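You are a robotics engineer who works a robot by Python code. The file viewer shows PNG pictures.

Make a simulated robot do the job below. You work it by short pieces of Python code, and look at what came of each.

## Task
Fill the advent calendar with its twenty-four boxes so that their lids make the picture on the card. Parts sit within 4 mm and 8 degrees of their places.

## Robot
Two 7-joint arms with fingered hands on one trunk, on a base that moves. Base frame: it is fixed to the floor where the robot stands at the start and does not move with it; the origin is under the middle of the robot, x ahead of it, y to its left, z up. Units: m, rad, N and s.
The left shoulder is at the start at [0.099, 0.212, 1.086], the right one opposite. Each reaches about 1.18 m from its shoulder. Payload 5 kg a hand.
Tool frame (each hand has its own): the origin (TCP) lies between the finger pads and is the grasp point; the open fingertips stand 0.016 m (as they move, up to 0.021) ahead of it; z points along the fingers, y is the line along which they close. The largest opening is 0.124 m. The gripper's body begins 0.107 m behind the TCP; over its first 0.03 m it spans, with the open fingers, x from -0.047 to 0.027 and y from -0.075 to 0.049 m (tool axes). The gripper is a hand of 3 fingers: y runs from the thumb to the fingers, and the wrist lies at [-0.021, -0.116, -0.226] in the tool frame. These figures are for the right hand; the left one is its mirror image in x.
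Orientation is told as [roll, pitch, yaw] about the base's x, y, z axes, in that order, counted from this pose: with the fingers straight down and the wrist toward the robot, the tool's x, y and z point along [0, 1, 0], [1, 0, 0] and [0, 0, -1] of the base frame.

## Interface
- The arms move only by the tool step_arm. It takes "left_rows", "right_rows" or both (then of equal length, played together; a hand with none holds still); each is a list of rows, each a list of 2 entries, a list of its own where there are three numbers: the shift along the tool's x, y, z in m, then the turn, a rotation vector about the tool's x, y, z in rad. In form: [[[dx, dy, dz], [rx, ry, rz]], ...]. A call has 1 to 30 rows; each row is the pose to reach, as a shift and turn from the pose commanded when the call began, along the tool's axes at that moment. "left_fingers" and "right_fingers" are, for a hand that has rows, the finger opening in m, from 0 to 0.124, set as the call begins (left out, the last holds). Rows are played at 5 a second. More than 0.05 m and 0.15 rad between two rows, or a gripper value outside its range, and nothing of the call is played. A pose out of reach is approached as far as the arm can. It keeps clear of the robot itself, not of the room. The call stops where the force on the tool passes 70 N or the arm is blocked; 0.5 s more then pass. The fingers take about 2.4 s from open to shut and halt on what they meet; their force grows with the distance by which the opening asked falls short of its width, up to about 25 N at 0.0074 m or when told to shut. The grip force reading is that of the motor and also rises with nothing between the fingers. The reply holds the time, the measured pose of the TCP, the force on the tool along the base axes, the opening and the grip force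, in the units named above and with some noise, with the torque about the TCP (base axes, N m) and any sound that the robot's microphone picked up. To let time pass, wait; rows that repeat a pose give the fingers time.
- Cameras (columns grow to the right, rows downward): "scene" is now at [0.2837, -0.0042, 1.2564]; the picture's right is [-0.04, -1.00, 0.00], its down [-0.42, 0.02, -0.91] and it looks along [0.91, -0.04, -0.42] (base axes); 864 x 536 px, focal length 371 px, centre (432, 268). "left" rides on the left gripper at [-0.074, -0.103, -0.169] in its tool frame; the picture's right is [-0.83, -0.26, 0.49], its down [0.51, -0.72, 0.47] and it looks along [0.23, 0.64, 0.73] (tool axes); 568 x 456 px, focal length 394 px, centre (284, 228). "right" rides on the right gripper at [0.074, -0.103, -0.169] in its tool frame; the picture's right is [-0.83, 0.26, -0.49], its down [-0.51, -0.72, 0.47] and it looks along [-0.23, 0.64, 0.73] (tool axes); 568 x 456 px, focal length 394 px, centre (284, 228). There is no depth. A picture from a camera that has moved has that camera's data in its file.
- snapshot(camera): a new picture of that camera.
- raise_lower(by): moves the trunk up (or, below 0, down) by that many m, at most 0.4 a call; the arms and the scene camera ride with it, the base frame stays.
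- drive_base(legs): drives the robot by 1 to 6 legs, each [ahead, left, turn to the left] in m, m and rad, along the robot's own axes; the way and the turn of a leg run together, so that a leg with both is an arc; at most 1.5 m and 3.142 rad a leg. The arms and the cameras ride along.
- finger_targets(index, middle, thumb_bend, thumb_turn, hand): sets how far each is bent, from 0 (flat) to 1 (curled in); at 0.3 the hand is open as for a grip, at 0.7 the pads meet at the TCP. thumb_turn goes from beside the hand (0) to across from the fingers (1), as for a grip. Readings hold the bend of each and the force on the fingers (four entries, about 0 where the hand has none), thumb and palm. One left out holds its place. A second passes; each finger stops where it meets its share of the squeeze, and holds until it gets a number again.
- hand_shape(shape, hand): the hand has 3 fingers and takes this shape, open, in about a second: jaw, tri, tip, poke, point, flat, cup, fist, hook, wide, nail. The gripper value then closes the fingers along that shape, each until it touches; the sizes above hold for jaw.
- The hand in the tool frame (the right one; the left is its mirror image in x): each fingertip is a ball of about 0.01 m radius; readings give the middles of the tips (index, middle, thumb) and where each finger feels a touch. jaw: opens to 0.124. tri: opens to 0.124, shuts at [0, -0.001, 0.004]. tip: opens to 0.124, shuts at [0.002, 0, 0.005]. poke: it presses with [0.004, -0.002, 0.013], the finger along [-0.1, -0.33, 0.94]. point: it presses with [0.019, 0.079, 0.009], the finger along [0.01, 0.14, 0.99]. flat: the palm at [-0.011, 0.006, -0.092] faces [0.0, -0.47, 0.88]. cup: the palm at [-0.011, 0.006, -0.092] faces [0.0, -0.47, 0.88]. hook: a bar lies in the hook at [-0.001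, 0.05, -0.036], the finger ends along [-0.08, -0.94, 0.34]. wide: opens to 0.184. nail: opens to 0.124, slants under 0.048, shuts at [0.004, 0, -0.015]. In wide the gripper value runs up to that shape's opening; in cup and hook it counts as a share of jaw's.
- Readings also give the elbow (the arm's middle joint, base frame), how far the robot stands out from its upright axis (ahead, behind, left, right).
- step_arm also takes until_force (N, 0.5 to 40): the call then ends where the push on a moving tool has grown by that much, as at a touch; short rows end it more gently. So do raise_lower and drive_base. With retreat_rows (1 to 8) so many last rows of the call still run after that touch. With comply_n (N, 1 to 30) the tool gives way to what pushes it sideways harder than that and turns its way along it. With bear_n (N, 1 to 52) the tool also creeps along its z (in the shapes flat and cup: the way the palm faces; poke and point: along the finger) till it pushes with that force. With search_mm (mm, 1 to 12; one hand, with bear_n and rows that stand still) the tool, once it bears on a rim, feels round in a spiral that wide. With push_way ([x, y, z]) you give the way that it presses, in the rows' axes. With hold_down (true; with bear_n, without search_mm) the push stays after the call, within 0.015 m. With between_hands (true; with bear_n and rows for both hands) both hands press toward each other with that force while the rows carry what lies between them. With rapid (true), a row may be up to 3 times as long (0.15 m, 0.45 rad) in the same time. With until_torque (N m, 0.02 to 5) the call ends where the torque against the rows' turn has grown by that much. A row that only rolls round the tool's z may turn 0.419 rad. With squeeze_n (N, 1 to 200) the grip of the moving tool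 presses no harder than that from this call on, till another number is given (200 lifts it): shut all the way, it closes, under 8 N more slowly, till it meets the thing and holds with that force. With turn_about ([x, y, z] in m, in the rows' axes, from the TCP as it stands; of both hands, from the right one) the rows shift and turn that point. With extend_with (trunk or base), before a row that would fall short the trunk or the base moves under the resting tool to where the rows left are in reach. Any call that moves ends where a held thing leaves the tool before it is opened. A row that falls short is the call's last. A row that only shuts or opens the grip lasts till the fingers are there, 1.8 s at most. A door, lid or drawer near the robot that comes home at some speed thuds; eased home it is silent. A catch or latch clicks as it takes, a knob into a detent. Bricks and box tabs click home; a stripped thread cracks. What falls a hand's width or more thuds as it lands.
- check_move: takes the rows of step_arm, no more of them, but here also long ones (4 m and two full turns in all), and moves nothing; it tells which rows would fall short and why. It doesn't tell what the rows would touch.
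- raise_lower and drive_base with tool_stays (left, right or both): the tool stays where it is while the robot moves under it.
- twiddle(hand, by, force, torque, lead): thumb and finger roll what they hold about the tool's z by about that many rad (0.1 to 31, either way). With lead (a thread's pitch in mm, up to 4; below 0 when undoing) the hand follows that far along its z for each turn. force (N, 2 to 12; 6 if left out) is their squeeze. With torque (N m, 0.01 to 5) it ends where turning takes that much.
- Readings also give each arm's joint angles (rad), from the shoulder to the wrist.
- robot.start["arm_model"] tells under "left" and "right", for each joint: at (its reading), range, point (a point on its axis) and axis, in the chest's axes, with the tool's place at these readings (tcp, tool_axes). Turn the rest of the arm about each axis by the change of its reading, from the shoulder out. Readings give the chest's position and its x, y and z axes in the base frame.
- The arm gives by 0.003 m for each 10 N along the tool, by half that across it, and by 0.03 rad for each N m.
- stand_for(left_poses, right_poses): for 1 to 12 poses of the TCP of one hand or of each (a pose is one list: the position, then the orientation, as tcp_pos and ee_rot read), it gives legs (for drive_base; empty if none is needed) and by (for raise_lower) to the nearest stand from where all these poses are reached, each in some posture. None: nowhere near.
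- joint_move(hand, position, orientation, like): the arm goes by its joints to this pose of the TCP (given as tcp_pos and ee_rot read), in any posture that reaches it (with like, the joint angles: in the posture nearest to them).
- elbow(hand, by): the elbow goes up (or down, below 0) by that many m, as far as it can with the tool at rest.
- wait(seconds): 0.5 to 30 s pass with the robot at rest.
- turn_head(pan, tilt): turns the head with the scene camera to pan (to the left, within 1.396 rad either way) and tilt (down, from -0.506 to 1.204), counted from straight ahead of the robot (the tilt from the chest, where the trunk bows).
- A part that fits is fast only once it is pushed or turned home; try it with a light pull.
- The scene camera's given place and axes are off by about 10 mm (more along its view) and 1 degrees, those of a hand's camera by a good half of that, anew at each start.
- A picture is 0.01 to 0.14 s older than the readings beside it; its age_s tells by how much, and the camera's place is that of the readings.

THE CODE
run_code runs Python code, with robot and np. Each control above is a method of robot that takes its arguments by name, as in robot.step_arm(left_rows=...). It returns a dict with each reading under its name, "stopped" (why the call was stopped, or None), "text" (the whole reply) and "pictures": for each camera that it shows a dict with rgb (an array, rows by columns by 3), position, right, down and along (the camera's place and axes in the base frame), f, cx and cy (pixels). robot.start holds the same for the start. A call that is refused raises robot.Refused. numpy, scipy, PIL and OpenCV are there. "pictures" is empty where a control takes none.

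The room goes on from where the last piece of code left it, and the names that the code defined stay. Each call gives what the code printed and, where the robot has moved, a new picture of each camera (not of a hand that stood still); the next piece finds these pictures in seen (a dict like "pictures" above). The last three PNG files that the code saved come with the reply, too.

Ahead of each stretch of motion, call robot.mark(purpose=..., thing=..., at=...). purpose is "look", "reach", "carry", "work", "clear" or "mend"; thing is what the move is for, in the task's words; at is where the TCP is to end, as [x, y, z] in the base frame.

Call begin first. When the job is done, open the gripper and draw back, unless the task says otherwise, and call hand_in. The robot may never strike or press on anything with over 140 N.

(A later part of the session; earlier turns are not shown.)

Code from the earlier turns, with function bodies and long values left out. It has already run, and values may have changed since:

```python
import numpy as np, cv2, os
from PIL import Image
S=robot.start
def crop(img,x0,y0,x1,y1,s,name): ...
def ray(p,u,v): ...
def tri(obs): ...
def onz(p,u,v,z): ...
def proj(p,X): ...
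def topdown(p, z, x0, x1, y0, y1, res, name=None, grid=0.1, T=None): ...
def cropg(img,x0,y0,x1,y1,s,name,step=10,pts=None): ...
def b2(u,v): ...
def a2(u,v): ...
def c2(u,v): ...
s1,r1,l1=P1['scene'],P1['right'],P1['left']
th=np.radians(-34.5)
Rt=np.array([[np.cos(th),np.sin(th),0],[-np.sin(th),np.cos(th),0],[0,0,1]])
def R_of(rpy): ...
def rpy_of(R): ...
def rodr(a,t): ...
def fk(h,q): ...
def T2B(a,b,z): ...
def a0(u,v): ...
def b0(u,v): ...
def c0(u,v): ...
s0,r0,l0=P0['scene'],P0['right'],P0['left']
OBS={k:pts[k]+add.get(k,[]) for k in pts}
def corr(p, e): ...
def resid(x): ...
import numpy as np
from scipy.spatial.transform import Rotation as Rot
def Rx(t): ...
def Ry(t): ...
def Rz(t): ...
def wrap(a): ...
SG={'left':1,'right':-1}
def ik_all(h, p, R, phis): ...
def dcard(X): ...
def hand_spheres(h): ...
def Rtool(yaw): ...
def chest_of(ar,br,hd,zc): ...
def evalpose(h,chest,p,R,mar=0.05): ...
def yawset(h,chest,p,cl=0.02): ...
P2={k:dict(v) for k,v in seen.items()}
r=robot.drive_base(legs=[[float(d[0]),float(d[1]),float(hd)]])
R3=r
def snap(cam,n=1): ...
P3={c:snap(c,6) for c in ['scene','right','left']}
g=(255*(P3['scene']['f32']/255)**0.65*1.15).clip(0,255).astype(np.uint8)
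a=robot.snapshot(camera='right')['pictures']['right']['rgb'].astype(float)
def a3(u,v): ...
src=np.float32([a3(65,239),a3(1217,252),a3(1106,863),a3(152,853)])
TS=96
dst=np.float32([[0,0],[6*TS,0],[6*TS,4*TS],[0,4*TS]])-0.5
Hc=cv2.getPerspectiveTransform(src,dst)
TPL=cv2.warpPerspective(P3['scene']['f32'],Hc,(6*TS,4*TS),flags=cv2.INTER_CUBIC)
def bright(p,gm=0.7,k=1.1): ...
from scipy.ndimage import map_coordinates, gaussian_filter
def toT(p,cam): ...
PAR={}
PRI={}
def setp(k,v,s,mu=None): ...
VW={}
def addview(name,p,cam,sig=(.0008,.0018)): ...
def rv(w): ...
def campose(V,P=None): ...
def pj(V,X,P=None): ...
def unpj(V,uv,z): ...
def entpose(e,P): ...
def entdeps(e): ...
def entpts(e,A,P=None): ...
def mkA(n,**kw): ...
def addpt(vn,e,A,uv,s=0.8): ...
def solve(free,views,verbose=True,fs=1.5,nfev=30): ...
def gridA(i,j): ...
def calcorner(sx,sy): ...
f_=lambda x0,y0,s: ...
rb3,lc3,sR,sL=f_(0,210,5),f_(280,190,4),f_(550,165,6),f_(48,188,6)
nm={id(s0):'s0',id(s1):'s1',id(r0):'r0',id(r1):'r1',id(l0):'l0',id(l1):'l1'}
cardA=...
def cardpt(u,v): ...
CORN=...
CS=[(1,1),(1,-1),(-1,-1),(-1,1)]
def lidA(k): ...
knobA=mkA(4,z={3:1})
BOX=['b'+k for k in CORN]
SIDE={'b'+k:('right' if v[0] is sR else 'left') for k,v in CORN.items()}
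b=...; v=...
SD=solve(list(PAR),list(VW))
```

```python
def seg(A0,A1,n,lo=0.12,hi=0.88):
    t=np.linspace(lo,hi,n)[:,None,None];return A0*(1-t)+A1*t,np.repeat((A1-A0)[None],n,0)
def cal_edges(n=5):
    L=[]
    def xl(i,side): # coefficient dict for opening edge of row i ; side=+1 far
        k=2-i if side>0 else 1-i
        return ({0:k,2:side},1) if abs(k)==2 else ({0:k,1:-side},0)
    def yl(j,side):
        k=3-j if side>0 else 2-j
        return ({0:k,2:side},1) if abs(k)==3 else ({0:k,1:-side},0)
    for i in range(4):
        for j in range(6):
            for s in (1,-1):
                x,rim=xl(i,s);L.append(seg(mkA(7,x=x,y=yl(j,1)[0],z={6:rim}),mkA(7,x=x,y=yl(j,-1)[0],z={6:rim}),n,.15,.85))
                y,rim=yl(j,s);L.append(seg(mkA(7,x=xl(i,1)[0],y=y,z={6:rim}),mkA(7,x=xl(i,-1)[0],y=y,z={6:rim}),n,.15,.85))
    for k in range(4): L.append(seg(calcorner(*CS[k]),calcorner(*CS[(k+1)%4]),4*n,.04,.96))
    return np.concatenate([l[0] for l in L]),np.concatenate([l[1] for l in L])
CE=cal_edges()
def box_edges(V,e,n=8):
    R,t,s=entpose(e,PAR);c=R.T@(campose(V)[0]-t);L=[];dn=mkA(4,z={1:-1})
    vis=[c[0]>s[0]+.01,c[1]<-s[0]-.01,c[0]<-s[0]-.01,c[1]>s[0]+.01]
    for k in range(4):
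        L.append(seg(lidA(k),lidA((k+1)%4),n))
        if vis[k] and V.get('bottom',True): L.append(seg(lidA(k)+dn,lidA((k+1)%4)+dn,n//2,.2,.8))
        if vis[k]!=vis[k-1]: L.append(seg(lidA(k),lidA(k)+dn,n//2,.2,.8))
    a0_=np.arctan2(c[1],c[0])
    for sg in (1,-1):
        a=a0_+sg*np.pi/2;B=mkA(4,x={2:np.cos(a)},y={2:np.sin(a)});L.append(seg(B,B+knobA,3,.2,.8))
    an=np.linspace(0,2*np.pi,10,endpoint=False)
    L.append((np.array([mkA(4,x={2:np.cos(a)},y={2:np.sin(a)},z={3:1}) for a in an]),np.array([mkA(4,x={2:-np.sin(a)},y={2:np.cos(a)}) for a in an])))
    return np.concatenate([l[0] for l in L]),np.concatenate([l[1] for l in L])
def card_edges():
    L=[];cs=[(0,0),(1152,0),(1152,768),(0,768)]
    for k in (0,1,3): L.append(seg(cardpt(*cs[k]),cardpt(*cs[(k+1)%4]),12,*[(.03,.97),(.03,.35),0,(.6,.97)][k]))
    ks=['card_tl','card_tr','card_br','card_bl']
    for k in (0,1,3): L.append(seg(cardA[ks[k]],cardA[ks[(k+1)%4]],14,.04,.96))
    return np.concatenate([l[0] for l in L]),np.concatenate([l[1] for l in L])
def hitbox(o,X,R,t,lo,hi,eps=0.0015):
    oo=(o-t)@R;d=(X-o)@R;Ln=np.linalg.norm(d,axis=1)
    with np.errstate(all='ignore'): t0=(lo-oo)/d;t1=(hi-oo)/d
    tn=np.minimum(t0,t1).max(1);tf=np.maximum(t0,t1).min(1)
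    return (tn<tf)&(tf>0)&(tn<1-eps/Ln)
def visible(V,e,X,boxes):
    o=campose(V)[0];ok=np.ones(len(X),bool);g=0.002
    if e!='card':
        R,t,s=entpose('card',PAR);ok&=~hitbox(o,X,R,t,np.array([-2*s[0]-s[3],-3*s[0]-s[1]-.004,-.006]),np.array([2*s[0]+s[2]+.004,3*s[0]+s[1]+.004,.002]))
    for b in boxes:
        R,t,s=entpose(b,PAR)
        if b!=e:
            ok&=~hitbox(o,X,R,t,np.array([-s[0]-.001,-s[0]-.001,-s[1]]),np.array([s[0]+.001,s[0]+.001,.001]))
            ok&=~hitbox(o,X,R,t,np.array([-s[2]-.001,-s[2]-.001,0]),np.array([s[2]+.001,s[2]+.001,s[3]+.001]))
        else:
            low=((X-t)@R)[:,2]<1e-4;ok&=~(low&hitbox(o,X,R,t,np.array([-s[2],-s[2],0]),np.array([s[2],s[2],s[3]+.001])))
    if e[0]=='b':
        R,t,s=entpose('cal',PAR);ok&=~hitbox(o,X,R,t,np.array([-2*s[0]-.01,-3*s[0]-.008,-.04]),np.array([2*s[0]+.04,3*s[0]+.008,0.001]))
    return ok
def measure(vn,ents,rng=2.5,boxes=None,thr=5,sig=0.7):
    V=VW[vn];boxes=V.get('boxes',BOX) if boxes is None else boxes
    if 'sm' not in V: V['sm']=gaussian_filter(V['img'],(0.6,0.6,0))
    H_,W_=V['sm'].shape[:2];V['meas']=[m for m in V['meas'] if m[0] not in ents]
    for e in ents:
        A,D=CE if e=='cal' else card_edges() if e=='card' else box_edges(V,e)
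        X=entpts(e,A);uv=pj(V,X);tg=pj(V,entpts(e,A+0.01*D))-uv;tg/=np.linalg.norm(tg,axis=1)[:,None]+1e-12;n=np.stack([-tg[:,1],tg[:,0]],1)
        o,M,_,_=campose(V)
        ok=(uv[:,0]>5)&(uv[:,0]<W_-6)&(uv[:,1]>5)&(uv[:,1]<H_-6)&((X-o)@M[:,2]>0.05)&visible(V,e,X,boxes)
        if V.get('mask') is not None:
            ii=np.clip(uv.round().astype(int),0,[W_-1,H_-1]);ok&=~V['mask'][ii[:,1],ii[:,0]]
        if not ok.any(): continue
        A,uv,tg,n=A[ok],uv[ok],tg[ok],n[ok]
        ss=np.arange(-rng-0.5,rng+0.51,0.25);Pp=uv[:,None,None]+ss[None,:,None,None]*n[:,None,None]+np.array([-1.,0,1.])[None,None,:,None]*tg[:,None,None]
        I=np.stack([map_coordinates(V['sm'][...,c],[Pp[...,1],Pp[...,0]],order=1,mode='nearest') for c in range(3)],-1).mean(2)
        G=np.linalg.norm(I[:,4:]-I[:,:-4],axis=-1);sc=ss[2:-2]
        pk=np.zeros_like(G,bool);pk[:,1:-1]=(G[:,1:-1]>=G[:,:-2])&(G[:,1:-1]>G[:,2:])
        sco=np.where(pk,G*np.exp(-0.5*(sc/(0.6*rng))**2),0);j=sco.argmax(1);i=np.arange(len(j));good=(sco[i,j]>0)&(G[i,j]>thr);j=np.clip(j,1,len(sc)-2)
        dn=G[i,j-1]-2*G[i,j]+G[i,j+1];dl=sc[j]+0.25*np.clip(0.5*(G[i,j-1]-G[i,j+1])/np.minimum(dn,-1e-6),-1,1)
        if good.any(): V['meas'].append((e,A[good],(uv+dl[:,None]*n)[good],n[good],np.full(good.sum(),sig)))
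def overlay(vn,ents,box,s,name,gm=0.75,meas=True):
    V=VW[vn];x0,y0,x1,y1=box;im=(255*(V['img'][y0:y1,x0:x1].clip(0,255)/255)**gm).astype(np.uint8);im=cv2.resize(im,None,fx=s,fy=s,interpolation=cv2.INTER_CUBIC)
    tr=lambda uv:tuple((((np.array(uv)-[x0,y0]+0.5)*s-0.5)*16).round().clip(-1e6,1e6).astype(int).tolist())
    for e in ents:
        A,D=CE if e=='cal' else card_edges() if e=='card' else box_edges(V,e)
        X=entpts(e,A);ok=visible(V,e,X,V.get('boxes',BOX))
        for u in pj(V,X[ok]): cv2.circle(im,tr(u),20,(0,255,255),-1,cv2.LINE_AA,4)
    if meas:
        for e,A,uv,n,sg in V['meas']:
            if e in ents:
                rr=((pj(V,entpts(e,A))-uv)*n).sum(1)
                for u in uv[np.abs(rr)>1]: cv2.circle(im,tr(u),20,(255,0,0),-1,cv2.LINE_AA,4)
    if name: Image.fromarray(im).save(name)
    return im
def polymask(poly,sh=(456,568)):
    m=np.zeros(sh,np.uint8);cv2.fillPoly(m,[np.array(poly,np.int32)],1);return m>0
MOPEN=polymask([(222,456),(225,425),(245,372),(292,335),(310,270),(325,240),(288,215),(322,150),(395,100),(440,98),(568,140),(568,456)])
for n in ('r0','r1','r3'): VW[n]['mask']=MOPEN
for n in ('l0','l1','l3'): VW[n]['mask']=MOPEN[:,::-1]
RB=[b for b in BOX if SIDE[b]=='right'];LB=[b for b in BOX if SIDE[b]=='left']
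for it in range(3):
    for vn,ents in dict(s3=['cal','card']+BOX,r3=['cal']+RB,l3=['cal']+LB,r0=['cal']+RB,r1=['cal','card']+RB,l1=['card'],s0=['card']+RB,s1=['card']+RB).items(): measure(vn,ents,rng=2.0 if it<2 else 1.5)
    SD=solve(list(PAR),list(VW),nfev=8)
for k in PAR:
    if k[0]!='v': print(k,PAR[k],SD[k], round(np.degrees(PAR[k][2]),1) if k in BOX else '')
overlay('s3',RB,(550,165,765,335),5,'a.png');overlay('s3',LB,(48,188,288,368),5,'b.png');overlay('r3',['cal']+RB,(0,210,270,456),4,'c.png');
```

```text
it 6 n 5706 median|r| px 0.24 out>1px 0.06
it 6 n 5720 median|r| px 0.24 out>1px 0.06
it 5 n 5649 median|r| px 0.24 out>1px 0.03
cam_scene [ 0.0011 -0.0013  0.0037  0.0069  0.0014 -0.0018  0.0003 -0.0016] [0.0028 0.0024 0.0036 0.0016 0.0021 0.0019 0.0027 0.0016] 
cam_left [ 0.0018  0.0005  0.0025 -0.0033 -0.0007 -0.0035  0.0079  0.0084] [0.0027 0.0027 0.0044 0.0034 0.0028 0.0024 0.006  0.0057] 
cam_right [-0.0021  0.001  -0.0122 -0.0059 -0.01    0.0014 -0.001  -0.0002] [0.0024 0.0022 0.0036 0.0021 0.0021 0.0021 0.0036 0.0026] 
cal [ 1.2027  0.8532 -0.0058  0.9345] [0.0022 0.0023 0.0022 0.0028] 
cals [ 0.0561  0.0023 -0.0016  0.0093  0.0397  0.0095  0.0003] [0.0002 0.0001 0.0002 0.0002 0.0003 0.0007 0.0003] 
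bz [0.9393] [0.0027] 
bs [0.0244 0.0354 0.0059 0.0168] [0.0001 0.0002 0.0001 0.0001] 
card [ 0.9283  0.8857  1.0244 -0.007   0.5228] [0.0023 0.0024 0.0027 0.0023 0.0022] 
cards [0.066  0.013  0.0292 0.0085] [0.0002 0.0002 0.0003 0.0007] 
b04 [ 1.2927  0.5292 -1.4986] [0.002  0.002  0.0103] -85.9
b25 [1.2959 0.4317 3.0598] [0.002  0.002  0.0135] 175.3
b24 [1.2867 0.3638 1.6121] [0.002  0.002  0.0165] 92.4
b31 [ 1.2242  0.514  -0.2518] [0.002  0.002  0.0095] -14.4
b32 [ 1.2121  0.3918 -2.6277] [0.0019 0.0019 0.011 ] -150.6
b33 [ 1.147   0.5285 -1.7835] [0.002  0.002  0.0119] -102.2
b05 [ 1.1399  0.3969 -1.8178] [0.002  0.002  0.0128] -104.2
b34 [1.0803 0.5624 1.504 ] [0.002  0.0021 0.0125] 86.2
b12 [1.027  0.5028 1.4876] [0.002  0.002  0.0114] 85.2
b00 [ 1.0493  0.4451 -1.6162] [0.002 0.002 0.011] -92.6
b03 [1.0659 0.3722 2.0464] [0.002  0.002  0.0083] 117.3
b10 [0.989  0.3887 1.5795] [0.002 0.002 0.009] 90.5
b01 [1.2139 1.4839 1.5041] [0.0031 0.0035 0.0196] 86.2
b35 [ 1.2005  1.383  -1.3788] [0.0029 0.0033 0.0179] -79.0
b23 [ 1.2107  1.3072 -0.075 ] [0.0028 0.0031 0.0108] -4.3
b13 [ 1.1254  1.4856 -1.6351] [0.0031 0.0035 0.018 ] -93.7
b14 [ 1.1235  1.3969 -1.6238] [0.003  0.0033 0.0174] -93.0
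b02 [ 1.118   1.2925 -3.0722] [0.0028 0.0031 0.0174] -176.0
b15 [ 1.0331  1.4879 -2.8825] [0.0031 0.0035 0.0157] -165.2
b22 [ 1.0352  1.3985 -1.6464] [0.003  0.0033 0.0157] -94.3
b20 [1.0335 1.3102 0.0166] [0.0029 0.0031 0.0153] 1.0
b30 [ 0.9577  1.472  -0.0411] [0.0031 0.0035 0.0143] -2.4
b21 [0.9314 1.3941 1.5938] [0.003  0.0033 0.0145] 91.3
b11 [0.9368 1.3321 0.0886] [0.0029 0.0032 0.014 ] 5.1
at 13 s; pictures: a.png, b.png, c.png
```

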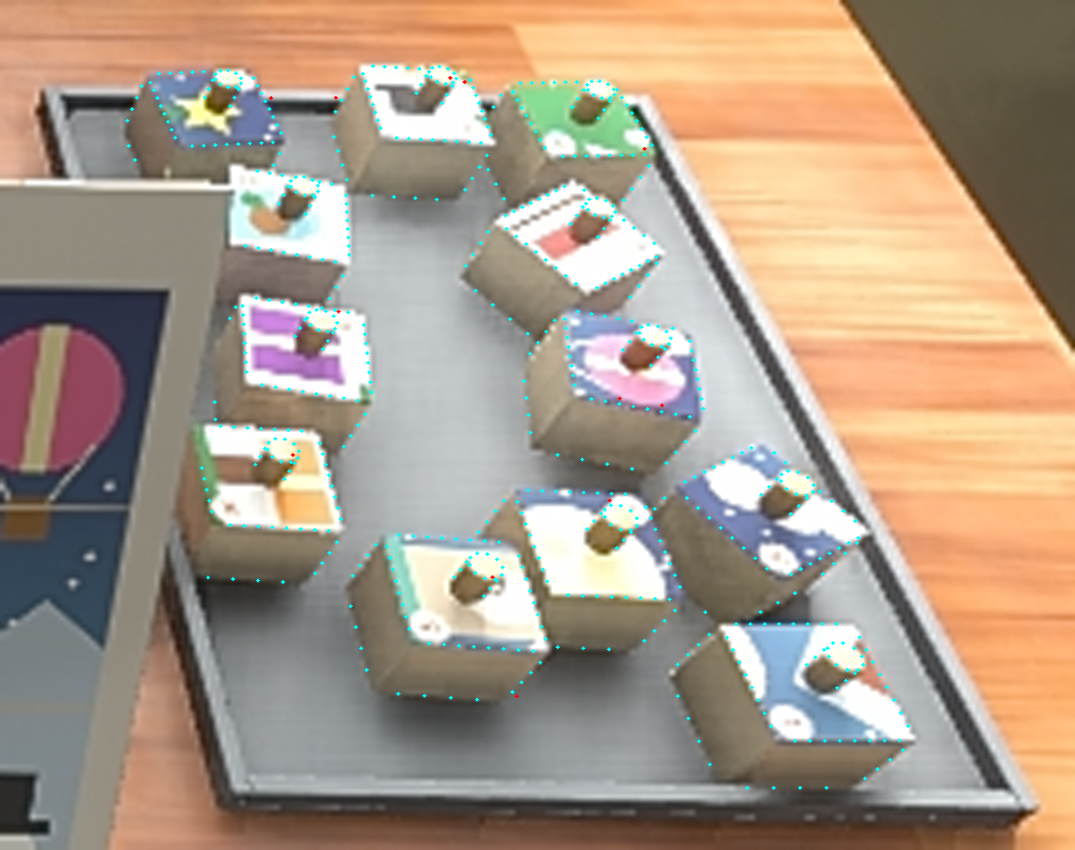

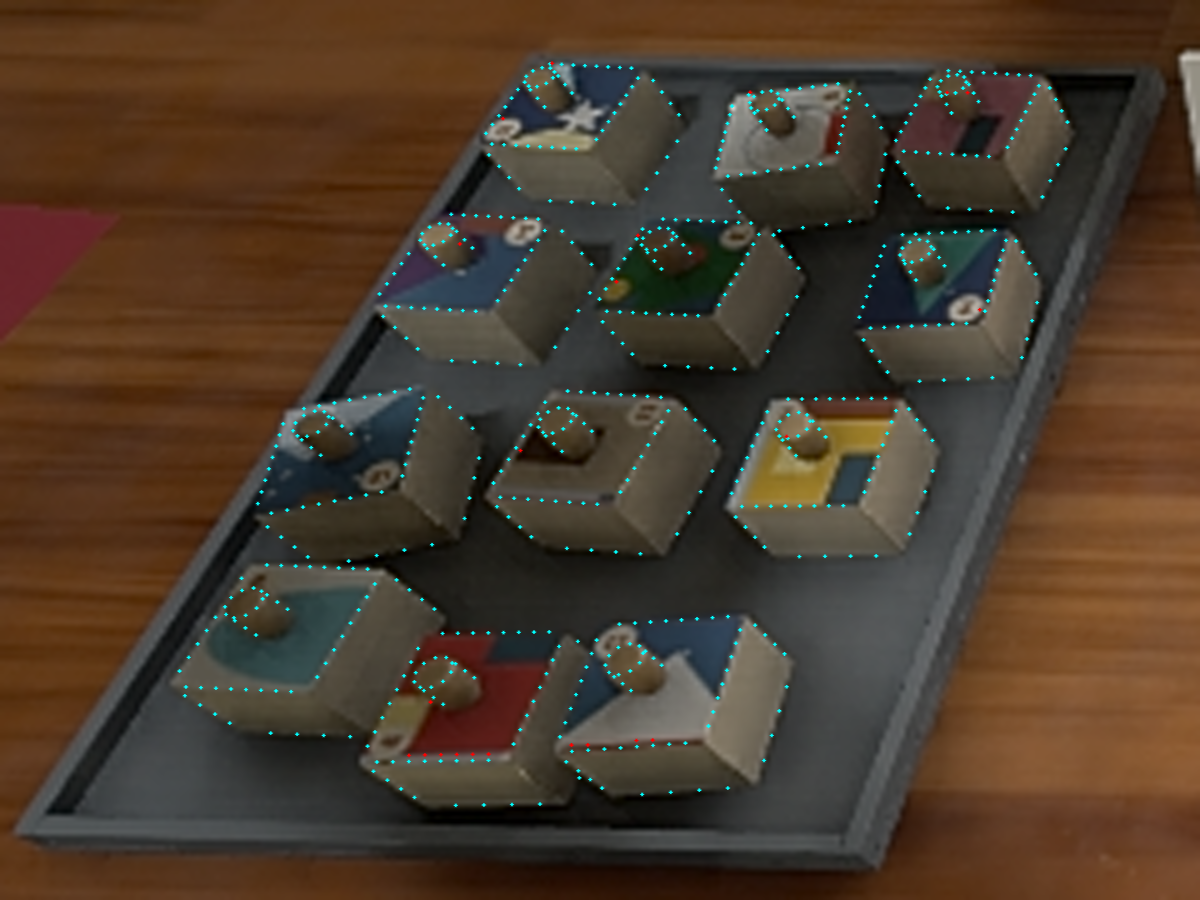

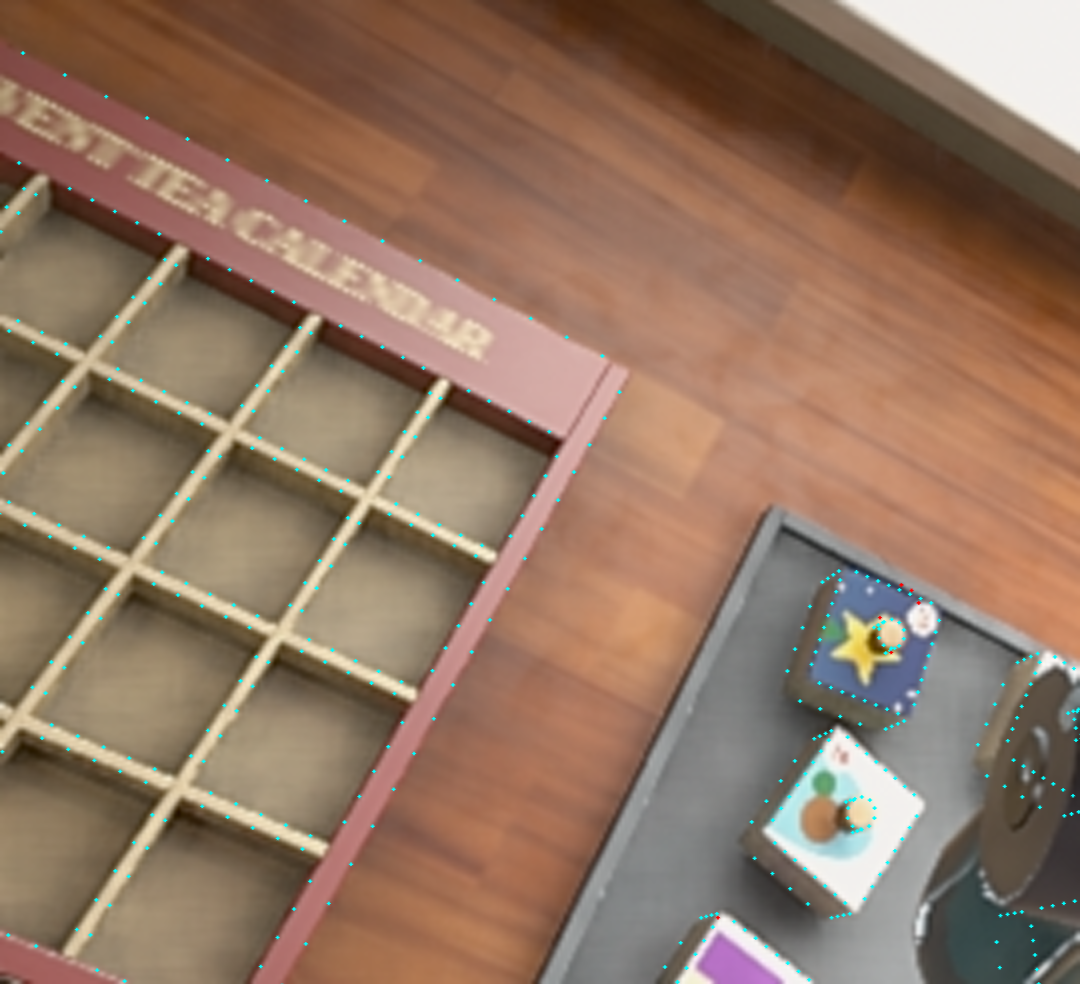

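```python
for c in ('scene','left','right'):
    PRI['cam_'+c][1][6:]=[0.001,0.001];PRI['cam_'+c][1][2]=0.015 if c=='scene' else 0.009
SD=solve(list(PAR),list(VW),nfev=8)
for k in ['cam_scene','cam_left','cam_right','cal','bz','bs']: print(k,PAR[k],SD[k])
def lidimg(vn,e,n=96):
    V=VW[vn];R,t,s=entpose(e,PAR);g=((np.arange(n)+.5)/n*2-1)*s[0];X=np.stack([*np.meshgrid(-g,-g,indexing='ij'),np.zeros((n,n))],-1)@R.T+t
    uv=pj(V,X).astype(np.float32);return cv2.remap(V['img'],uv[...,0],uv[...,1],cv2.INTER_CUBIC)
im=np.zeros((384,576,3))
for b in BOX:
    i,j=int(b[1]),int(b[2]);im[i*96:i*96+96,j*96:j*96+96]=lidimg('s3',b)*(2.2 if SIDE[b]=='left' else 0.9)
Image.fromarray(np.concatenate([im,TPL*1.6],1).clip(0,255).astype(np.uint8)).save('a.png')
R_,t_,s_=entpose('card',PAR);top=R_@[2*s_[0]+s_[2],0,0]+t_;bot=R_@[-2*s_[0]-s_[3],0,0]+t_
CARD=dict(a0=bot[0]+.002,z0=bot[2],a1=top[0]+.003,z1=top[2],b0=t_[1]-3*s_[0]-s_[1],b1=t_[1]+3*s_[0]+s_[1]);print(CARD)
def chestT(r):
    CR=Rot.from_matrix(np.array(r['chest axes']).T).as_matrix();return Rt@np.array(r['chest position']),Rt@CR
CH=chestT(R3);print(CH)
def cell(b):
    i,j=int(b[1]),int(b[2]);R,t,s=entpose('cal',PAR);return (R@np.array([(1.5-i)*s[0],(2.5-j)*s[0],0])+t)[:2]
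phis=np.radians(np.arange(60,151,5.))
def quality(h,p,ym):
    e=evalpose(h,CH,np.array([*p,0.955]),Rtool(np.radians(ym*-SG[h])))
    if e is None: return None
    Q,c,jm,ch=e;ok=(jm[:,0]>0.1)&(c>0.03)
    return (np.degrees(phis[ok][[0,-1]]).round() if ok.any() else None),ch,Q[10,0],c[10]
for b in BOX:
    h=SIDE[b];be=np.degrees(PAR[b][2]-PAR['cal'][2])*-SG[h];print(b,h,'beta(mirrored) %.0f'%be)
    for yp in range(30,241,15):
        for k in (-360,0,360):
            yk=yp+be+k
            if not -80<=yk<=235: continue
            A_,B_=quality(h,PAR[b][:2],yk),quality(h,cell(b),yp)
            if A_ and B_ and A_[0] is not None and B_[0] is not None: print('    pick %4.0f'%yk,A_[0],'c%3.0f q4 %.2f q7 %.2f | place %3d'%(A_[3]*1000,A_[2][3],A_[2][6],yp),B_[0],'c%3.0f q4 %.2f q6 %.2f'%(B_[3]*1000,B_[2][3],B_[2][5]))
```

```text
30. 130.] c229 q4 1.18 q7 2.94 | place 135 [ 95. 130.] c 72 q4 1.26 q6 -1.08
    pick  229 [ 95. 125.] c215 q4 1.29 q7 2.78 | place 150 [ 95. 130.] c 72 q4 1.16 q6 -1.27
    pick  -71 [ 60. 120.] c161 q4 1.68 q7 2.12 | place 210 [100. 140.] c 56 q4 0.96 q6 -1.80
    pick  -56 [ 60. 120.] c164 q4 1.74 q7 1.93 | place 225 [105. 135.] c 51 q4 1.00 q6 -1.85
b23 left beta(mirrored) 4
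    pick   79 [ 60. 120.] c277 q4 1.30 q7 -1.51 | place  75 [100. 135.] c 36 q4 1.62 q6 -0.53
    pick   94 [ 60. 120.] c275 q4 1.19 q7 -1.73 | place  90 [ 95. 130.] c 58 q4 1.53 q6 -0.64
    pick  109 [ 60. 125.] c270 q4 1.09 q7 -1.94 | place 105 [ 90. 130.] c 74 q4 1.42 q6 -0.81
    pick  124 [ 60. 130.] c268 q4 1.02 q7 -2.14 | place 120 [ 90. 130.] c 80 q4 1.31 q6 -1.00
    pick  139 [ 75. 130.] c259 q4 0.96 q7 -2.33 | place 135 [ 90. 130.] c 82 q4 1.21 q6 -1.19
    pick  154 [ 85. 130.] c242 q4 0.95 q7 -2.53 | place 150 [ 95. 130.] c 82 q4 1.11 q6 -1.37
    pick  169 [ 95. 130.] c226 q4 0.97 q7 -2.72 | place 165 [ 95. 135.] c 80 q4 1.04 q6 -1.53
    pick  184 [100. 110.] c213 q4 1.02 q7 -2.90 | place 180 [ 95. 140.] c 77 q4 0.99 q6 -1.66
    pick  229 [100. 130.] c173 q4 1.31 q7 2.88 | place 225 [105. 115.] c 71 q4 1.06 q6 -1.86
b13 left beta(mirrored) 93
    pick  123 [ 70. 125.] c367 q4 0.99 q7 -2.34 | place  30 [105. 140.] c 45 q4 1.66 q6 -0.75
    pick  138 [ 85. 125.] c370 q4 0.97 q7 -2.53 | place  45 [100. 140.] c 54 q4 1.61 q6 -0.60
    pick  153 [ 95. 125.] c354 q4 0.99 q7 -2.72 | place  60 [ 95. 140.] c 64 q4 1.54 q6 -0.52
    pick  168 [100. 110.] c339 q4 1.05 q7 -2.90 | place  75 [ 90. 135.] c 74 q4 1.44 q6 -0.57
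    pick  213 [100. 120.] c289 q4 1.33 q7 2.88 | place 120 [ 90. 125.] c 85 q4 1.08 q6 -1.11
    pick  228 [ 95. 120.] c270 q4 1.44 q7 2.73 | place 135 [ 90. 130.] c 81 q4 0.95 q6 -1.31
    pick  -72 [ 60. 110.] c226 q4 1.78 q7 2.05 | place 195 [105. 140.] c 63 q4 0.63 q6 -1.86
    pick  -57 [ 60. 110.] c241 q4 1.81 q7 1.85 | place 210 [110. 115.] c 63 q4 0.68 q6 -1.90
b14 left beta(mirrored) 93
    pick  123 [ 65. 120.] c287 q4 1.21 q7 -2.18 | place  30 [105. 140.] c 47 q4 1.60 q6 -0.78
    pick  138 [ 75. 125.] c289 q4 1.19 q7 -2.36 | place  45 [100. 140.] c 57 q4 1.55 q6 -0.63
    pick  153 [ 85. 125.] c293 q4 1.19 q7 -2.54 | place  60 [100. 140.] c 66 q4 1.48 q6 -0.54
    pick  168 [ 95. 125.] c289 q4 1.22 q7 -2.71 | place  75 [ 95. 135.] c 74 q4 1.39 q6 -0.57
    pick  183 [100. 110.] c269 q4 1.28 q7 -2.89 | place  90 [ 95. 130.] c 80 q4 1.28 q6 -0.71
    pick  228 [100. 120.] c201 q4 1.54 q7 2.90 | place 135 [ 90. 125.] c 76 q4 0.86 q6 -1.32
    pick  -72 [ 60. 115.] c140 q4 1.88 q7 2.20 | place 195 [120. 120.] c 43 q4 0.35 q6 -1.92
b02 left beta(mirrored) 176
    pick  -79 [ 85. 120.] c 43 q4 1.92 q7 2.46 | place 105 [ 75. 125.] c 95 q4 1.00 q6 -1.04
    pick  -64 [ 65. 120.] c 43 q4 1.99 q7 2.27 | place 120 [ 80. 125.] c 85 q4 0.84 q6 -1.26
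    pick  -49 [ 60. 115.] c 59 q4 2.03 q7 2.07 | place 135 [ 85. 125.] c 72 q4 0.67 q6 -1.47
    pick  -34 [ 60. 115.] c 67 q4 2.06 q7 1.86 | place 150 [ 85. 130.] c 61 q4 0.47 q6 -1.68
    pick   56 [ 60. 110.] c199 q4 1.75 q7 -0.91 | place 240 [110. 140.] c 66 q4 0.70 q6 -1.89
b15 left beta(mirrored) 165
    pick  225 [ 95. 115.] c243 q4 1.68 q7 2.87 | place  60 [100. 145.] c 67 q4 1.41 q6 -0.56
    pick  -75 [ 60. 105.] c221 q4 1.98 q7 2.16 | place 120 [ 95. 125.] c 75 q4 0.91 q6 -1.11
    pick  -60 [ 60. 100.] c230 q4 2.02 q7 1.96 | place 135 [ 90. 125.] c 68 q4 0.73 q6 -1.34
    pick  -45 [60. 95.] c227 q4 2.02 q7 1.75 | place 150 [ 90. 130.] c 54 q4 0.51 q6 -1.56
b22 left beta(mirrored) 94
    pick  169 [ 90. 120.] c262 q4 1.52 q7 -2.63 | place  75 [ 95. 135.] c 36 q4 1.66 q6 -0.53
    pick  184 [ 95. 120.] c241 q4 1.57 q7 -2.79 | place  90 [ 85. 130.] c 58 q4 1.56 q6 -0.66
    pick  -71 [ 60. 110.] c138 q4 2.09 q7 2.27 | place 195 [ 95. 140.] c 80 q4 1.08 q6 -1.74
    pick  -56 [ 60. 105.] c140 q4 2.13 q7 2.06 | place 210 [100. 145.] c 78 q4 1.11 q6 -1.81
    pick  -41 [ 60. 100.] c139 q4 2.14 q7 1.85 | place 225 [105. 115.] c 76 q4 1.17 q6 -1.84
b20 left beta(mirrored) -1
    pick   74 [ 60. 105.] c181 q4 1.83 q7 -1.32 | place  75 [ 60. 130.] c 37 q4 1.68 q6 -0.56
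    pick   89 [ 60. 110.] c176 q4 1.76 q7 -1.56 | place  90 [ 60. 130.] c 58 q4 1.59 q6 -0.71
    pick  104 [ 60. 110.] c174 q4 1.69 q7 -1.76 | place 105 [ 60. 125.] c 87 q4 1.49 q6 -0.90
    pick  119 [ 60. 115.] c174 q4 1.65 q7 -1.93 | place 120 [ 60. 130.] c111 q4 1.40 q6 -1.08
    pick  134 [ 65. 115.] c176 q4 1.62 q7 -2.10 | place 135 [ 60. 130.] c110 q4 1.32 q6 -1.26
    pick  149 [ 75. 120.] c181 q4 1.61 q7 -2.26 | place 150 [ 60. 135.] c106 q4 1.26 q6 -1.42
    pick  164 [ 85. 120.] c179 q4 1.62 q7 -2.42 | place 165 [ 75. 135.] c 99 q4 1.22 q6 -1.55
    pick  179 [ 90. 120.] c175 q4 1.65 q7 -2.57 | place 180 [ 85. 140.] c 92 q4 1.20 q6 -1.66
    pick  194 [ 95. 120.] c146 q4 1.70 q7 -2.73 | place 195 [ 95. 140.] c 87 q4 1.22 q6 -1.74
    pick  209 [100. 110.] c115 q4 1.76 q7 -2.89 | place 210 [100. 135.] c 82 q4 1.26 q6 -1.79
b30 left beta(mirrored) 2
    pick  107 [ 60. 105.] c317 q4 1.57 q7 -2.05 | place 105 [ 60. 130.] c 36 q4 1.67 q6 -0.82
    pick  122 [ 70. 105.] c320 q4 1.55 q7 -2.21 | place 120 [ 60. 130.] c 66 q4 1.59 q6 -1.00
    pick  137 [ 75. 110.] c325 q4 1.55 q7 -2.37 | place 135 [ 60. 130.] c 89 q4 1.52 q6 -1.17
    pick  152 [ 85. 110.] c329 q4 1.57 q7 -2.53 | place 150 [ 65. 135.] c 88 q4 1.46 q6 -1.33
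    pick  167 [ 90. 110.] c321 q4 1.62 q7 -2.69 | place 165 [ 75. 135.] c 85 q4 1.43 q6 -1.46
    pick  182 [ 95. 110.] c291 q4 1.67 q7 -2.85 | place 180 [ 85. 135.] c 80 q4 1.42 q6 -1.58
    pick  227 [95. 95.] c212 q4 1.91 q7 2.95 | place 225 [105. 130.] c 64 q4 1.52 q6 -1.79
b21 left beta(mirrored) -92
    pick  -17 [60. 90.] c189 q4 2.31 q7 1.47 | place  75 [ 80. 130.] c 37 q4 1.68 q6 -0.54
    pick   -2 [60. 85.] c219 q4 2.26 q7 1.12 | place  90 [ 65. 130.] c 58 q4 1.58 q6 -0.68
    pick   13 [60. 85.] c251 q4 2.19 q7 0.58 | place 105 [ 60. 130.] c 85 q4 1.48 q6 -0.86
    pick   28 [60. 85.] c255 q4 2.12 q7 -0.20 | place 120 [ 60. 130.] c 95 q4 1.39 q6 -1.05
    pick   43 [60. 90.] c248 q4 2.04 q7 -0.85 | place 135 [ 70. 130.] c 95 q4 1.30 q6 -1.23
    pick   58 [60. 90.] c243 q4 1.97 q7 -1.24 | place 150 [ 75. 135.] c 93 q4 1.23 q6 -1.39
    pick   73 [60. 95.] c239 q4 1.90 q7 -1.50 | place 165 [ 85. 140.] c 88 q4 1.18 q6 -1.54
    pick   88 [60. 95.] c238 q4 1.84 q7 -1.70 | place 180 [ 90. 140.] c 85 q4 1.15 q6 -1.65
    pick  103 [ 60. 100.] c238 q4 1.80 q7 -1.87 | place 195 [ 95. 140.] c 82 q4 1.16 q6 -1.74
    pick  118 [ 60. 105.] c241 q4 1.77 q7 -2.03 | place 210 [100. 140.] c 81 q4 1.20 q6 -1.80
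    pick  133 [ 70. 105.] c246 q4 1.76 q7 -2.19 | place 225 [105. 110.] c 78 q4 1.26 q6 -1.83
b11 left beta(mirrored) -5
    pick   25 [60. 90.] c196 q4 2.23 q7 0.42 | place  30 [105. 135.] c 41 q4 1.73 q6 -0.67
    pick   40 [60. 90.] c189 q4 2.16 q7 -0.34 | place  45 [ 90. 130.] c 56 q4 1.68 q6 -0.53
    pick   55 [60. 90.] c183 q4 2.09 q7 -0.92 | place  60 [ 70. 130.] c 72 q4 1.60 q6 -0.50
    pick   70 [60. 95.] c178 q4 2.02 q7 -1.28 | place  75 [ 60. 130.] c 88 q4 1.50 q6 -0.59
    pick   85 [60. 95.] c176 q4 1.96 q7 -1.52 | place  90 [ 60. 125.] c102 q4 1.39 q6 -0.76
    pick  100 [ 60. 100.] c176 q4 1.90 q7 -1.71 | place 105 [ 60. 125.] c108 q4 1.28 q6 -0.95
    pick  115 [ 60. 105.] c178 q4 1.87 q7 -1.88 | place 120 [ 60. 125.] c107 q4 1.17 q6 -1.15
    pick  130 [ 65. 105.] c183 q4 1.84 q7 -2.04 | place 135 [ 70. 130.] c101 q4 1.06 q6 -1.34
    pick  145 [ 70. 110.] c188 q4 1.84 q7 -2.19 | place 150 [ 80. 135.] c 92 q4 0.97 q6 -1.50
    pick  160 [ 80. 110.] c186 q4 1.85 q7 -2.33 | place 165 [ 85. 140.] c 84 q4 0.90 q6 -1.64
    pick  175 [ 85. 110.] c165 q4 1.88 q7 -2.48 | place 180 [ 90. 140.] c 80 q4 0.88 q6 -1.75
    pick  190 [ 95. 115.] c134 q4 1.93 q7 -2.63 | place 195 [100. 140.] c 79 q4 0.89 q6 -1.82
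    pick  205 [ 95. 115.] c105 q4 1.99 q7 -2.78 | place 210 [105. 115.] c 79 q4 0.94 q6 -1.86
at 13 s; pictures: a.png
```

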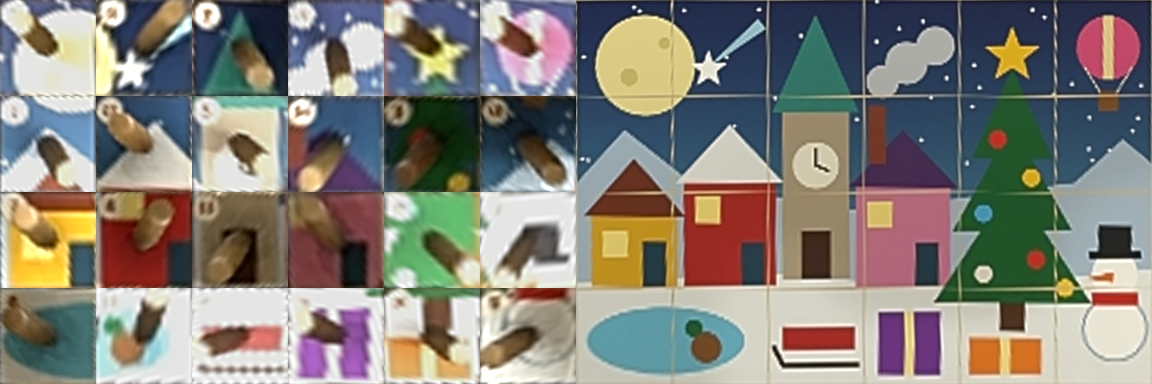

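```python
for k in ['cam_scene','cam_left','cam_right','cal','bz','bs']: print(k,PAR[k],SD[k])
print(CARD,CH)
for b in RB:
    h=SIDE[b];be=np.degrees(PAR[b][2]-PAR['cal'][2])*-SG[h];print(b,'beta %.0f'%be)
    for yp in range(30,241,15):
        for k in (-360,0,360):
            yk=yp+be+k
            if not -80<=yk<=235: continue
            A_,B_=quality(h,PAR[b][:2],yk),quality(h,cell(b),yp)
            if A_ and B_ and A_[0] is not None and B_[0] is not None and not(yp>180 and abs(be)<100): print(' %4.0f'%yk,'%d-%d'%tuple(A_[0]),'c%3.0f q4 %.1f q7 %.1f | %3d'%(A_[3]*1000,A_[2][3],A_[2][6],yp),'%d-%d'%tuple(B_[0]),'c%3.0f q4 %.1f'%(B_[3]*1000,B_[2][3]))
```

```text
cam_scene [ 0.0008 -0.0015  0.0024  0.0066  0.0017 -0.0017  0.     -0.0004] [0.0028 0.0024 0.0033 0.0015 0.002  0.0019 0.0009 0.0008]
cam_left [ 0.0017  0.      0.0076 -0.0043 -0.0011 -0.0035  0.0001  0.0002] [0.0027 0.0026 0.0032 0.0032 0.0028 0.0024 0.001  0.001 ]
cam_right [-0.0018  0.0013 -0.0141 -0.0057 -0.0098  0.0016 -0.0001 -0.    ] [0.0024 0.0021 0.0031 0.002  0.0021 0.002  0.001  0.0009]
cal [ 1.2021  0.8531 -0.006   0.935 ] [0.0022 0.0023 0.0022 0.0027]
bz [0.9398] [0.0027]
bs [0.0244 0.0354 0.0059 0.0168] [0.0001 0.0002 0.0001 0.0001]
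{'a0': np.float64(0.8595104441396191), 'z0': np.float64(0.9032271941868301), 'a1': np.float64(1.0113155501703883), 'z1': np.float64(1.1647226900608703), 'b0': np.float64(0.6747009732977866), 'b1': np.float64(1.0968610019556702)} (array([0.5066, 0.896 , 1.3723]), array([[ 0.9862, -0.0028,  0.1658],
       [ 0.0027,  1.    ,  0.0009],
       [-0.1658, -0.0004,  0.9862]]))
b04 beta -86
  -56 60-125 c121 q4 1.5 q7 2.0 |  30 60-130 c 82 q4 1.6
  -41 60-125 c125 q4 1.6 q7 1.8 |  45 60-130 c100 q4 1.5
  -26 60-125 c136 q4 1.6 q7 1.5 |  60 60-130 c118 q4 1.4
  -11 60-120 c154 q4 1.6 q7 1.3 |  75 60-125 c131 q4 1.3
    4 60-120 c154 q4 1.6 q7 0.9 |  90 60-125 c135 q4 1.2
   19 60-120 c158 q4 1.5 q7 0.3 | 105 60-125 c131 q4 1.1
   34 60-125 c174 q4 1.4 q7 -0.3 | 120 60-125 c119 q4 0.9
   49 60-125 c200 q4 1.3 q7 -0.9 | 135 60-130 c102 q4 0.8
   64 60-120 c231 q4 1.2 q7 -1.3 | 150 75-135 c 86 q4 0.7
   79 60-120 c253 q4 1.0 q7 -1.5 | 165 90-140 c 73 q4 0.6
   94 60-120 c239 q4 0.9 q7 -1.8 | 180 105-140 c 70 q4 0.6
b25 beta 176
  -79 60-125 c178 q4 1.3 q7 2.1 | 105 60-125 c108 q4 1.5
  -64 60-125 c179 q4 1.4 q7 1.9 | 120 60-130 c134 q4 1.4
  -49 60-125 c184 q4 1.5 q7 1.7 | 135 60-130 c131 q4 1.3
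  -34 60-120 c197 q4 1.5 q7 1.5 | 150 65-135 c123 q4 1.3
  -19 60-120 c216 q4 1.5 q7 1.3 | 165 80-135 c115 q4 1.3
   -4 60-120 c211 q4 1.5 q7 0.9 | 180 90-135 c105 q4 1.3
   11 60-120 c217 q4 1.4 q7 0.3 | 195 95-135 c 96 q4 1.3
   26 60-120 c236 q4 1.3 q7 -0.4 | 210 100-125 c 88 q4 1.3
b24 beta 93
  213 95-135 c187 q4 0.6 q7 2.6 | 120 60-130 c111 q4 1.4
  228 85-135 c207 q4 0.8 q7 2.5 | 135 60-130 c110 q4 1.3
b31 beta -14
   91 60-120 c256 q4 1.2 q7 -1.7 | 105 100-130 c 34 q4 1.6
  106 60-125 c254 q4 1.1 q7 -1.9 | 120 95-130 c 63 q4 1.5
  121 60-130 c244 q4 1.0 q7 -2.1 | 135 95-130 c 73 q4 1.4
  136 70-130 c227 q4 1.0 q7 -2.3 | 150 95-135 c 77 q4 1.4
  151 85-130 c209 q4 0.9 q7 -2.5 | 165 95-140 c 78 q4 1.3
  166 95-130 c194 q4 0.9 q7 -2.7 | 180 95-140 c 78 q4 1.3
b32 beta -150
  -45 60-115 c175 q4 1.7 q7 1.7 | 105 95-130 c 34 q4 1.7
  -30 60-115 c187 q4 1.7 q7 1.5 | 120 90-130 c 63 q4 1.6
  -15 60-115 c184 q4 1.7 q7 1.2 | 135 90-130 c 71 q4 1.5
   -0 60-115 c194 q4 1.7 q7 0.8 | 150 90-135 c 75 q4 1.4
   15 60-115 c215 q4 1.6 q7 0.2 | 165 95-140 c 77 q4 1.4
   30 60-115 c243 q4 1.5 q7 -0.5 | 180 95-140 c 78 q4 1.3
   45 60-115 c275 q4 1.4 q7 -1.0 | 195 95-140 c 76 q4 1.3
   60 60-120 c308 q4 1.3 q7 -1.4 | 210 95-140 c 72 q4 1.4
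   75 60-120 c330 q4 1.1 q7 -1.6 | 225 105-135 c 66 q4 1.4
b33 beta -102
    3 60-110 c 50 q4 2.0 q7 1.2 | 105 80-130 c 34 q4 1.7
   18 60-110 c 73 q4 1.9 q7 0.8 | 120 80-130 c 62 q4 1.6
   33 60-110 c104 q4 1.8 q7 0.1 | 135 80-130 c 76 q4 1.5
   48 60-115 c137 q4 1.8 q7 -0.6 | 150 85-135 c 78 q4 1.5
   63 60-115 c169 q4 1.7 q7 -1.1 | 165 90-135 c 78 q4 1.4
   78 60-115 c193 q4 1.6 q7 -1.4 | 180 90-140 c 77 q4 1.4
   93 60-120 c193 q4 1.5 q7 -1.6 | 195 95-140 c 75 q4 1.4
  108 60-120 c189 q4 1.4 q7 -1.8 | 210 95-140 c 72 q4 1.4
  123 60-125 c185 q4 1.3 q7 -2.0 | 225 100-130 c 65 q4 1.5
b05 beta -104
  -74 60-115 c124 q4 1.8 q7 2.2 |  30 60-130 c103 q4 1.6
  -59 60-115 c132 q4 1.9 q7 2.0 |  45 60-130 c114 q4 1.5
  -44 60-110 c149 q4 1.9 q7 1.8 |  60 60-130 c124 q4 1.4
  -29 60-110 c144 q4 1.9 q7 1.6 |  75 60-125 c146 q4 1.3
  -14 60-105 c151 q4 1.9 q7 1.3 |  90 60-125 c159 q4 1.2
    1 60-105 c170 q4 1.8 q7 0.9 | 105 60-125 c154 q4 1.0
   16 60-105 c197 q4 1.8 q7 0.3 | 120 60-125 c140 q4 0.9
   31 60-110 c229 q4 1.7 q7 -0.5 | 135 60-130 c121 q4 0.8
   46 60-110 c262 q4 1.6 q7 -1.0 | 150 75-135 c101 q4 0.7
   61 60-115 c291 q4 1.5 q7 -1.3 | 165 90-140 c 87 q4 0.6
   76 60-115 c284 q4 1.4 q7 -1.6 | 180 105-140 c 80 q4 0.6
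  136 75-125 c277 q4 1.1 q7 -2.4 | 240 105-140 c 88 q4 1.1
b34 beta 87
  192 95-125 c111 q4 1.6 q7 -2.6 | 105 60-125 c 37 q4 1.7
  207 100-125 c 91 q4 1.7 q7 -2.8 | 120 60-130 c 67 q4 1.6
b12 beta 86
  116 60-115 c134 q4 1.7 q7 -1.9 |  30 105-135 c 40 q4 1.7
  131 60-115 c136 q4 1.7 q7 -2.0 |  45 100-135 c 51 q4 1.7
  146 70-120 c139 q4 1.7 q7 -2.2 |  60 90-135 c 64 q4 1.6
  161 80-120 c140 q4 1.7 q7 -2.3 |  75 80-130 c 78 q4 1.5
  176 90-120 c135 q4 1.7 q7 -2.5 |  90 75-130 c 88 q4 1.4
  191 95-120 c116 q4 1.7 q7 -2.7 | 105 75-125 c 94 q4 1.3
  206 100-120 c 87 q4 1.8 q7 -2.8 | 120 80-125 c 94 q4 1.2
b00 beta -92
  -62 60-110 c 76 q4 2.1 q7 2.2 |  30 95-140 c 69 q4 1.5
  -47 60-105 c 71 q4 2.2 q7 2.0 |  45 95-140 c 75 q4 1.4
  -32 60-105 c 73 q4 2.2 q7 1.8 |  60 95-140 c 80 q4 1.3
  -17 60-100 c 89 q4 2.2 q7 1.5 |  75 90-130 c 83 q4 1.2
   -2 60-100 c116 q4 2.1 q7 1.2 |  90 90-125 c 84 q4 1.1
   13 60-100 c147 q4 2.1 q7 0.8 | 105 90-125 c 81 q4 0.9
   28 60-100 c180 q4 2.0 q7 0.1 | 120 90-125 c 73 q4 0.7
   43 60-100 c212 q4 1.9 q7 -0.6 | 135 85-125 c 60 q4 0.5
b03 beta 118
  148 80-120 c274 q4 1.4 q7 -2.5 |  30 80-130 c 70 q4 1.6
  163 90-120 c273 q4 1.4 q7 -2.6 |  45 65-130 c 84 q4 1.5
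  178 95-120 c265 q4 1.4 q7 -2.8 |  60 60-135 c 99 q4 1.4
  -77 60-110 c130 q4 2.0 q7 2.3 | 165 85-140 c 66 q4 0.5
  -62 60-105 c146 q4 2.0 q7 2.1 | 180 105-140 c 63 q4 0.5
   -2 60-95 c185 q4 2.0 q7 1.0 | 240 105-140 c 80 q4 0.9
b10 beta 91
  121 60-110 c234 q4 1.6 q7 -2.1 |  30 105-140 c 47 q4 1.6
  136 70-110 c238 q4 1.6 q7 -2.3 |  45 100-140 c 57 q4 1.6
  151 80-115 c244 q4 1.6 q7 -2.4 |  60 100-140 c 66 q4 1.5
  166 90-115 c239 q4 1.6 q7 -2.6 |  75 95-135 c 74 q4 1.4
  181 95-115 c215 q4 1.7 q7 -2.7 |  90 95-130 c 80 q4 1.3
  196 95-115 c184 q4 1.8 q7 -2.9 | 105 90-125 c 83 q4 1.2
at 13 s; pictures: none, as the robot has not moved
```

```python
LAST={'r':R3};LOG=[];YAW={'right':0.0,'left':0.0}
def pose(h,r=None):
    r=r or LAST['r'];return Rt@np.array(r[h+'_tcp_pos']),Rt@R_of(r[h+'_ee_rot'])
def yaw_of(R): return np.arctan2(R[1,1],R[0,1])
def swivel(h,q):
    p,R,P,_=fk(h,np.array(q));s=SG[h];Sh=np.array([0.02,s*0.2117,0]);n=P[5]-Sh;n/=np.linalg.norm(n)
    e1=np.array([0,0,-1.]);e1=e1-n*(e1@n);e1/=np.linalg.norm(e1);e2=s*np.cross(n,e1);d=P[3]-Sh
    return np.degrees(np.arctan2(d@e2,d@e1))
def clear_now(h,r):
    p,R=pose(h,r);El=Rt@np.array(r[h+'_elbow']);HS=hand_spheres(h);X=HS[:,:3]@R.T+p;t=np.linspace(0,1,20)[:,None]
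    return (dcard(X)-HS[:,3]).min(),(dcard(El*(1-t)+X[0]*t)-0.06).min()
def rep(r,h):
    global CH
    LAST['r']=r;LOG.append({k:v for k,v in r.items() if k!='pictures'});CH=chestT(r)
    p,R=pose(h,r);YAW[h]+=float(wrap(yaw_of(R)-YAW[h]));c=clear_now(h,r)
    print('t%.1f'%r['clock'],h,'stop:',r['stopped'],'p',p,'yaw %.1f tilt'%np.degrees(YAW[h]),np.degrees(R[:2,2]).round(2),'F',r[h+'_ft_force'],'w',r[h+'_grip_width'],'g',r[h+'_grasp_force'])
    print('   q',r[h+'_joint angles'],'swivel %.0f'%swivel(h,r[h+'_joint angles']),'clear hand %.0f arm %.0f'%(c[0]*1e3,c[1]*1e3),'chest z %.3f'%CH[0][2],{k:v for k,v in r.items() if k not in S and k!='pictures'})
def like(h,p,yaw,sw,br):
    Cp,CR=CH;return ik_all(h,CR.T@(np.array(p)-Cp),CR.T@Rtool(yaw),np.radians([sw]))[0][0,br]
def simjoint(h,q0,q1):
    Cp,CR=CH
    for t in np.linspace(0,1,9):
        p,R,P,_=fk(h,q0*(1-t)+q1*t);p=CR@p+Cp;R=CR@R;HS=hand_spheres(h);X=HS[:,:3]@R.T+p;El=CR@P[3]+Cp;u=np.linspace(0,1,20)[:,None]
        print('  ',p,'tilt %.0f'%np.degrees(np.arccos(-R[2,2])),'clear %.0f %.0f'%((dcard(X)-HS[:,3]).min()*1e3,(dcard(El*(1-u)+X[0]*u)-0.06).min()*1e3),'wrist',X[0])
def mark(purpose,thing,p): robot.mark(purpose=purpose,thing=thing,at=[round(float(x),4) for x in Rt.T@np.array(p)])
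NAME=dict(b00='moon',b01='shooting star',b02='spire',b03='smoke',b04='star',b05='balloon',b10='left mountain',b11='white roof',b12='clock',b13='chimney',b14='tree top',b15='right mountain',b20='yellow house',b21='red house',b22='tower door',b23='pink house',b24='lower tree',b25="snowman's hat",b30='pond',b31='duck',b32='sledge',b33='purple gift',b34='orange gift',b35="snowman's body")
def thing(b): return 'box with the %s lid'%NAME[b]
p=np.array([1.285,0.45,1.14]);y=np.radians(-52)
q=like('right',p,y,108,1);print(q);simjoint('right',np.array(R3['right_joint angles']),q)
mark('reach',thing('b25'),p)
r=robot.joint_move(hand='right',position=(Rt.T@p).tolist(),orientation=[0,0,float(y+th)],like=q.tolist());rep(r,'right')
```

```text
[ 2.1435  0.9287 -2.1646  1.6164 -2.0045  1.3139 -1.4679]
   [1.1789 0.6364 1.4342] tilt 0 clear 335 357 wrist [1.062  0.6156 1.6597]
   [1.2024 0.6399 1.3989] tilt 2 clear 313 346 wrist [1.0906 0.6282 1.6277]
   [1.2238 0.636  1.3613] tilt 3 clear 292 333 wrist [1.1165 0.6346 1.5926]
   [1.2428 0.6242 1.3224] tilt 4 clear 275 317 wrist [1.1394 0.6341 1.5551]
   [1.2589 0.6046 1.283 ] tilt 4 clear 262 300 wrist [1.159  0.6267 1.5164]
   [1.2718 0.577  1.2441] tilt 4 clear 255 283 wrist [1.1749 0.6121 1.4772]
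   [1.2807 0.5417 1.2067] tilt 3 clear 256 267 wrist [1.1868 0.5907 1.4385]
   [1.2853 0.4991 1.1717] tilt 2 clear 254 254 wrist [1.1943 0.5626 1.4011]
   [1.2851 0.45   1.14  ] tilt 0 clear 245 248 wrist [1.1971 0.5284 1.366 ]
t15.5 right stop: None p [1.284  0.4513 1.1396] yaw -52.1 tilt [-0.16  0.02] F [0.0, -0.4, 0.7] w 0.1239 g 0.0
   q [2.11, 0.941, -2.112, 1.616, -2.023, 1.342, -1.478] swivel 106 clear hand 245 arm 247 chest z 1.372 {}
at 16 s; pictures: scene, right
```

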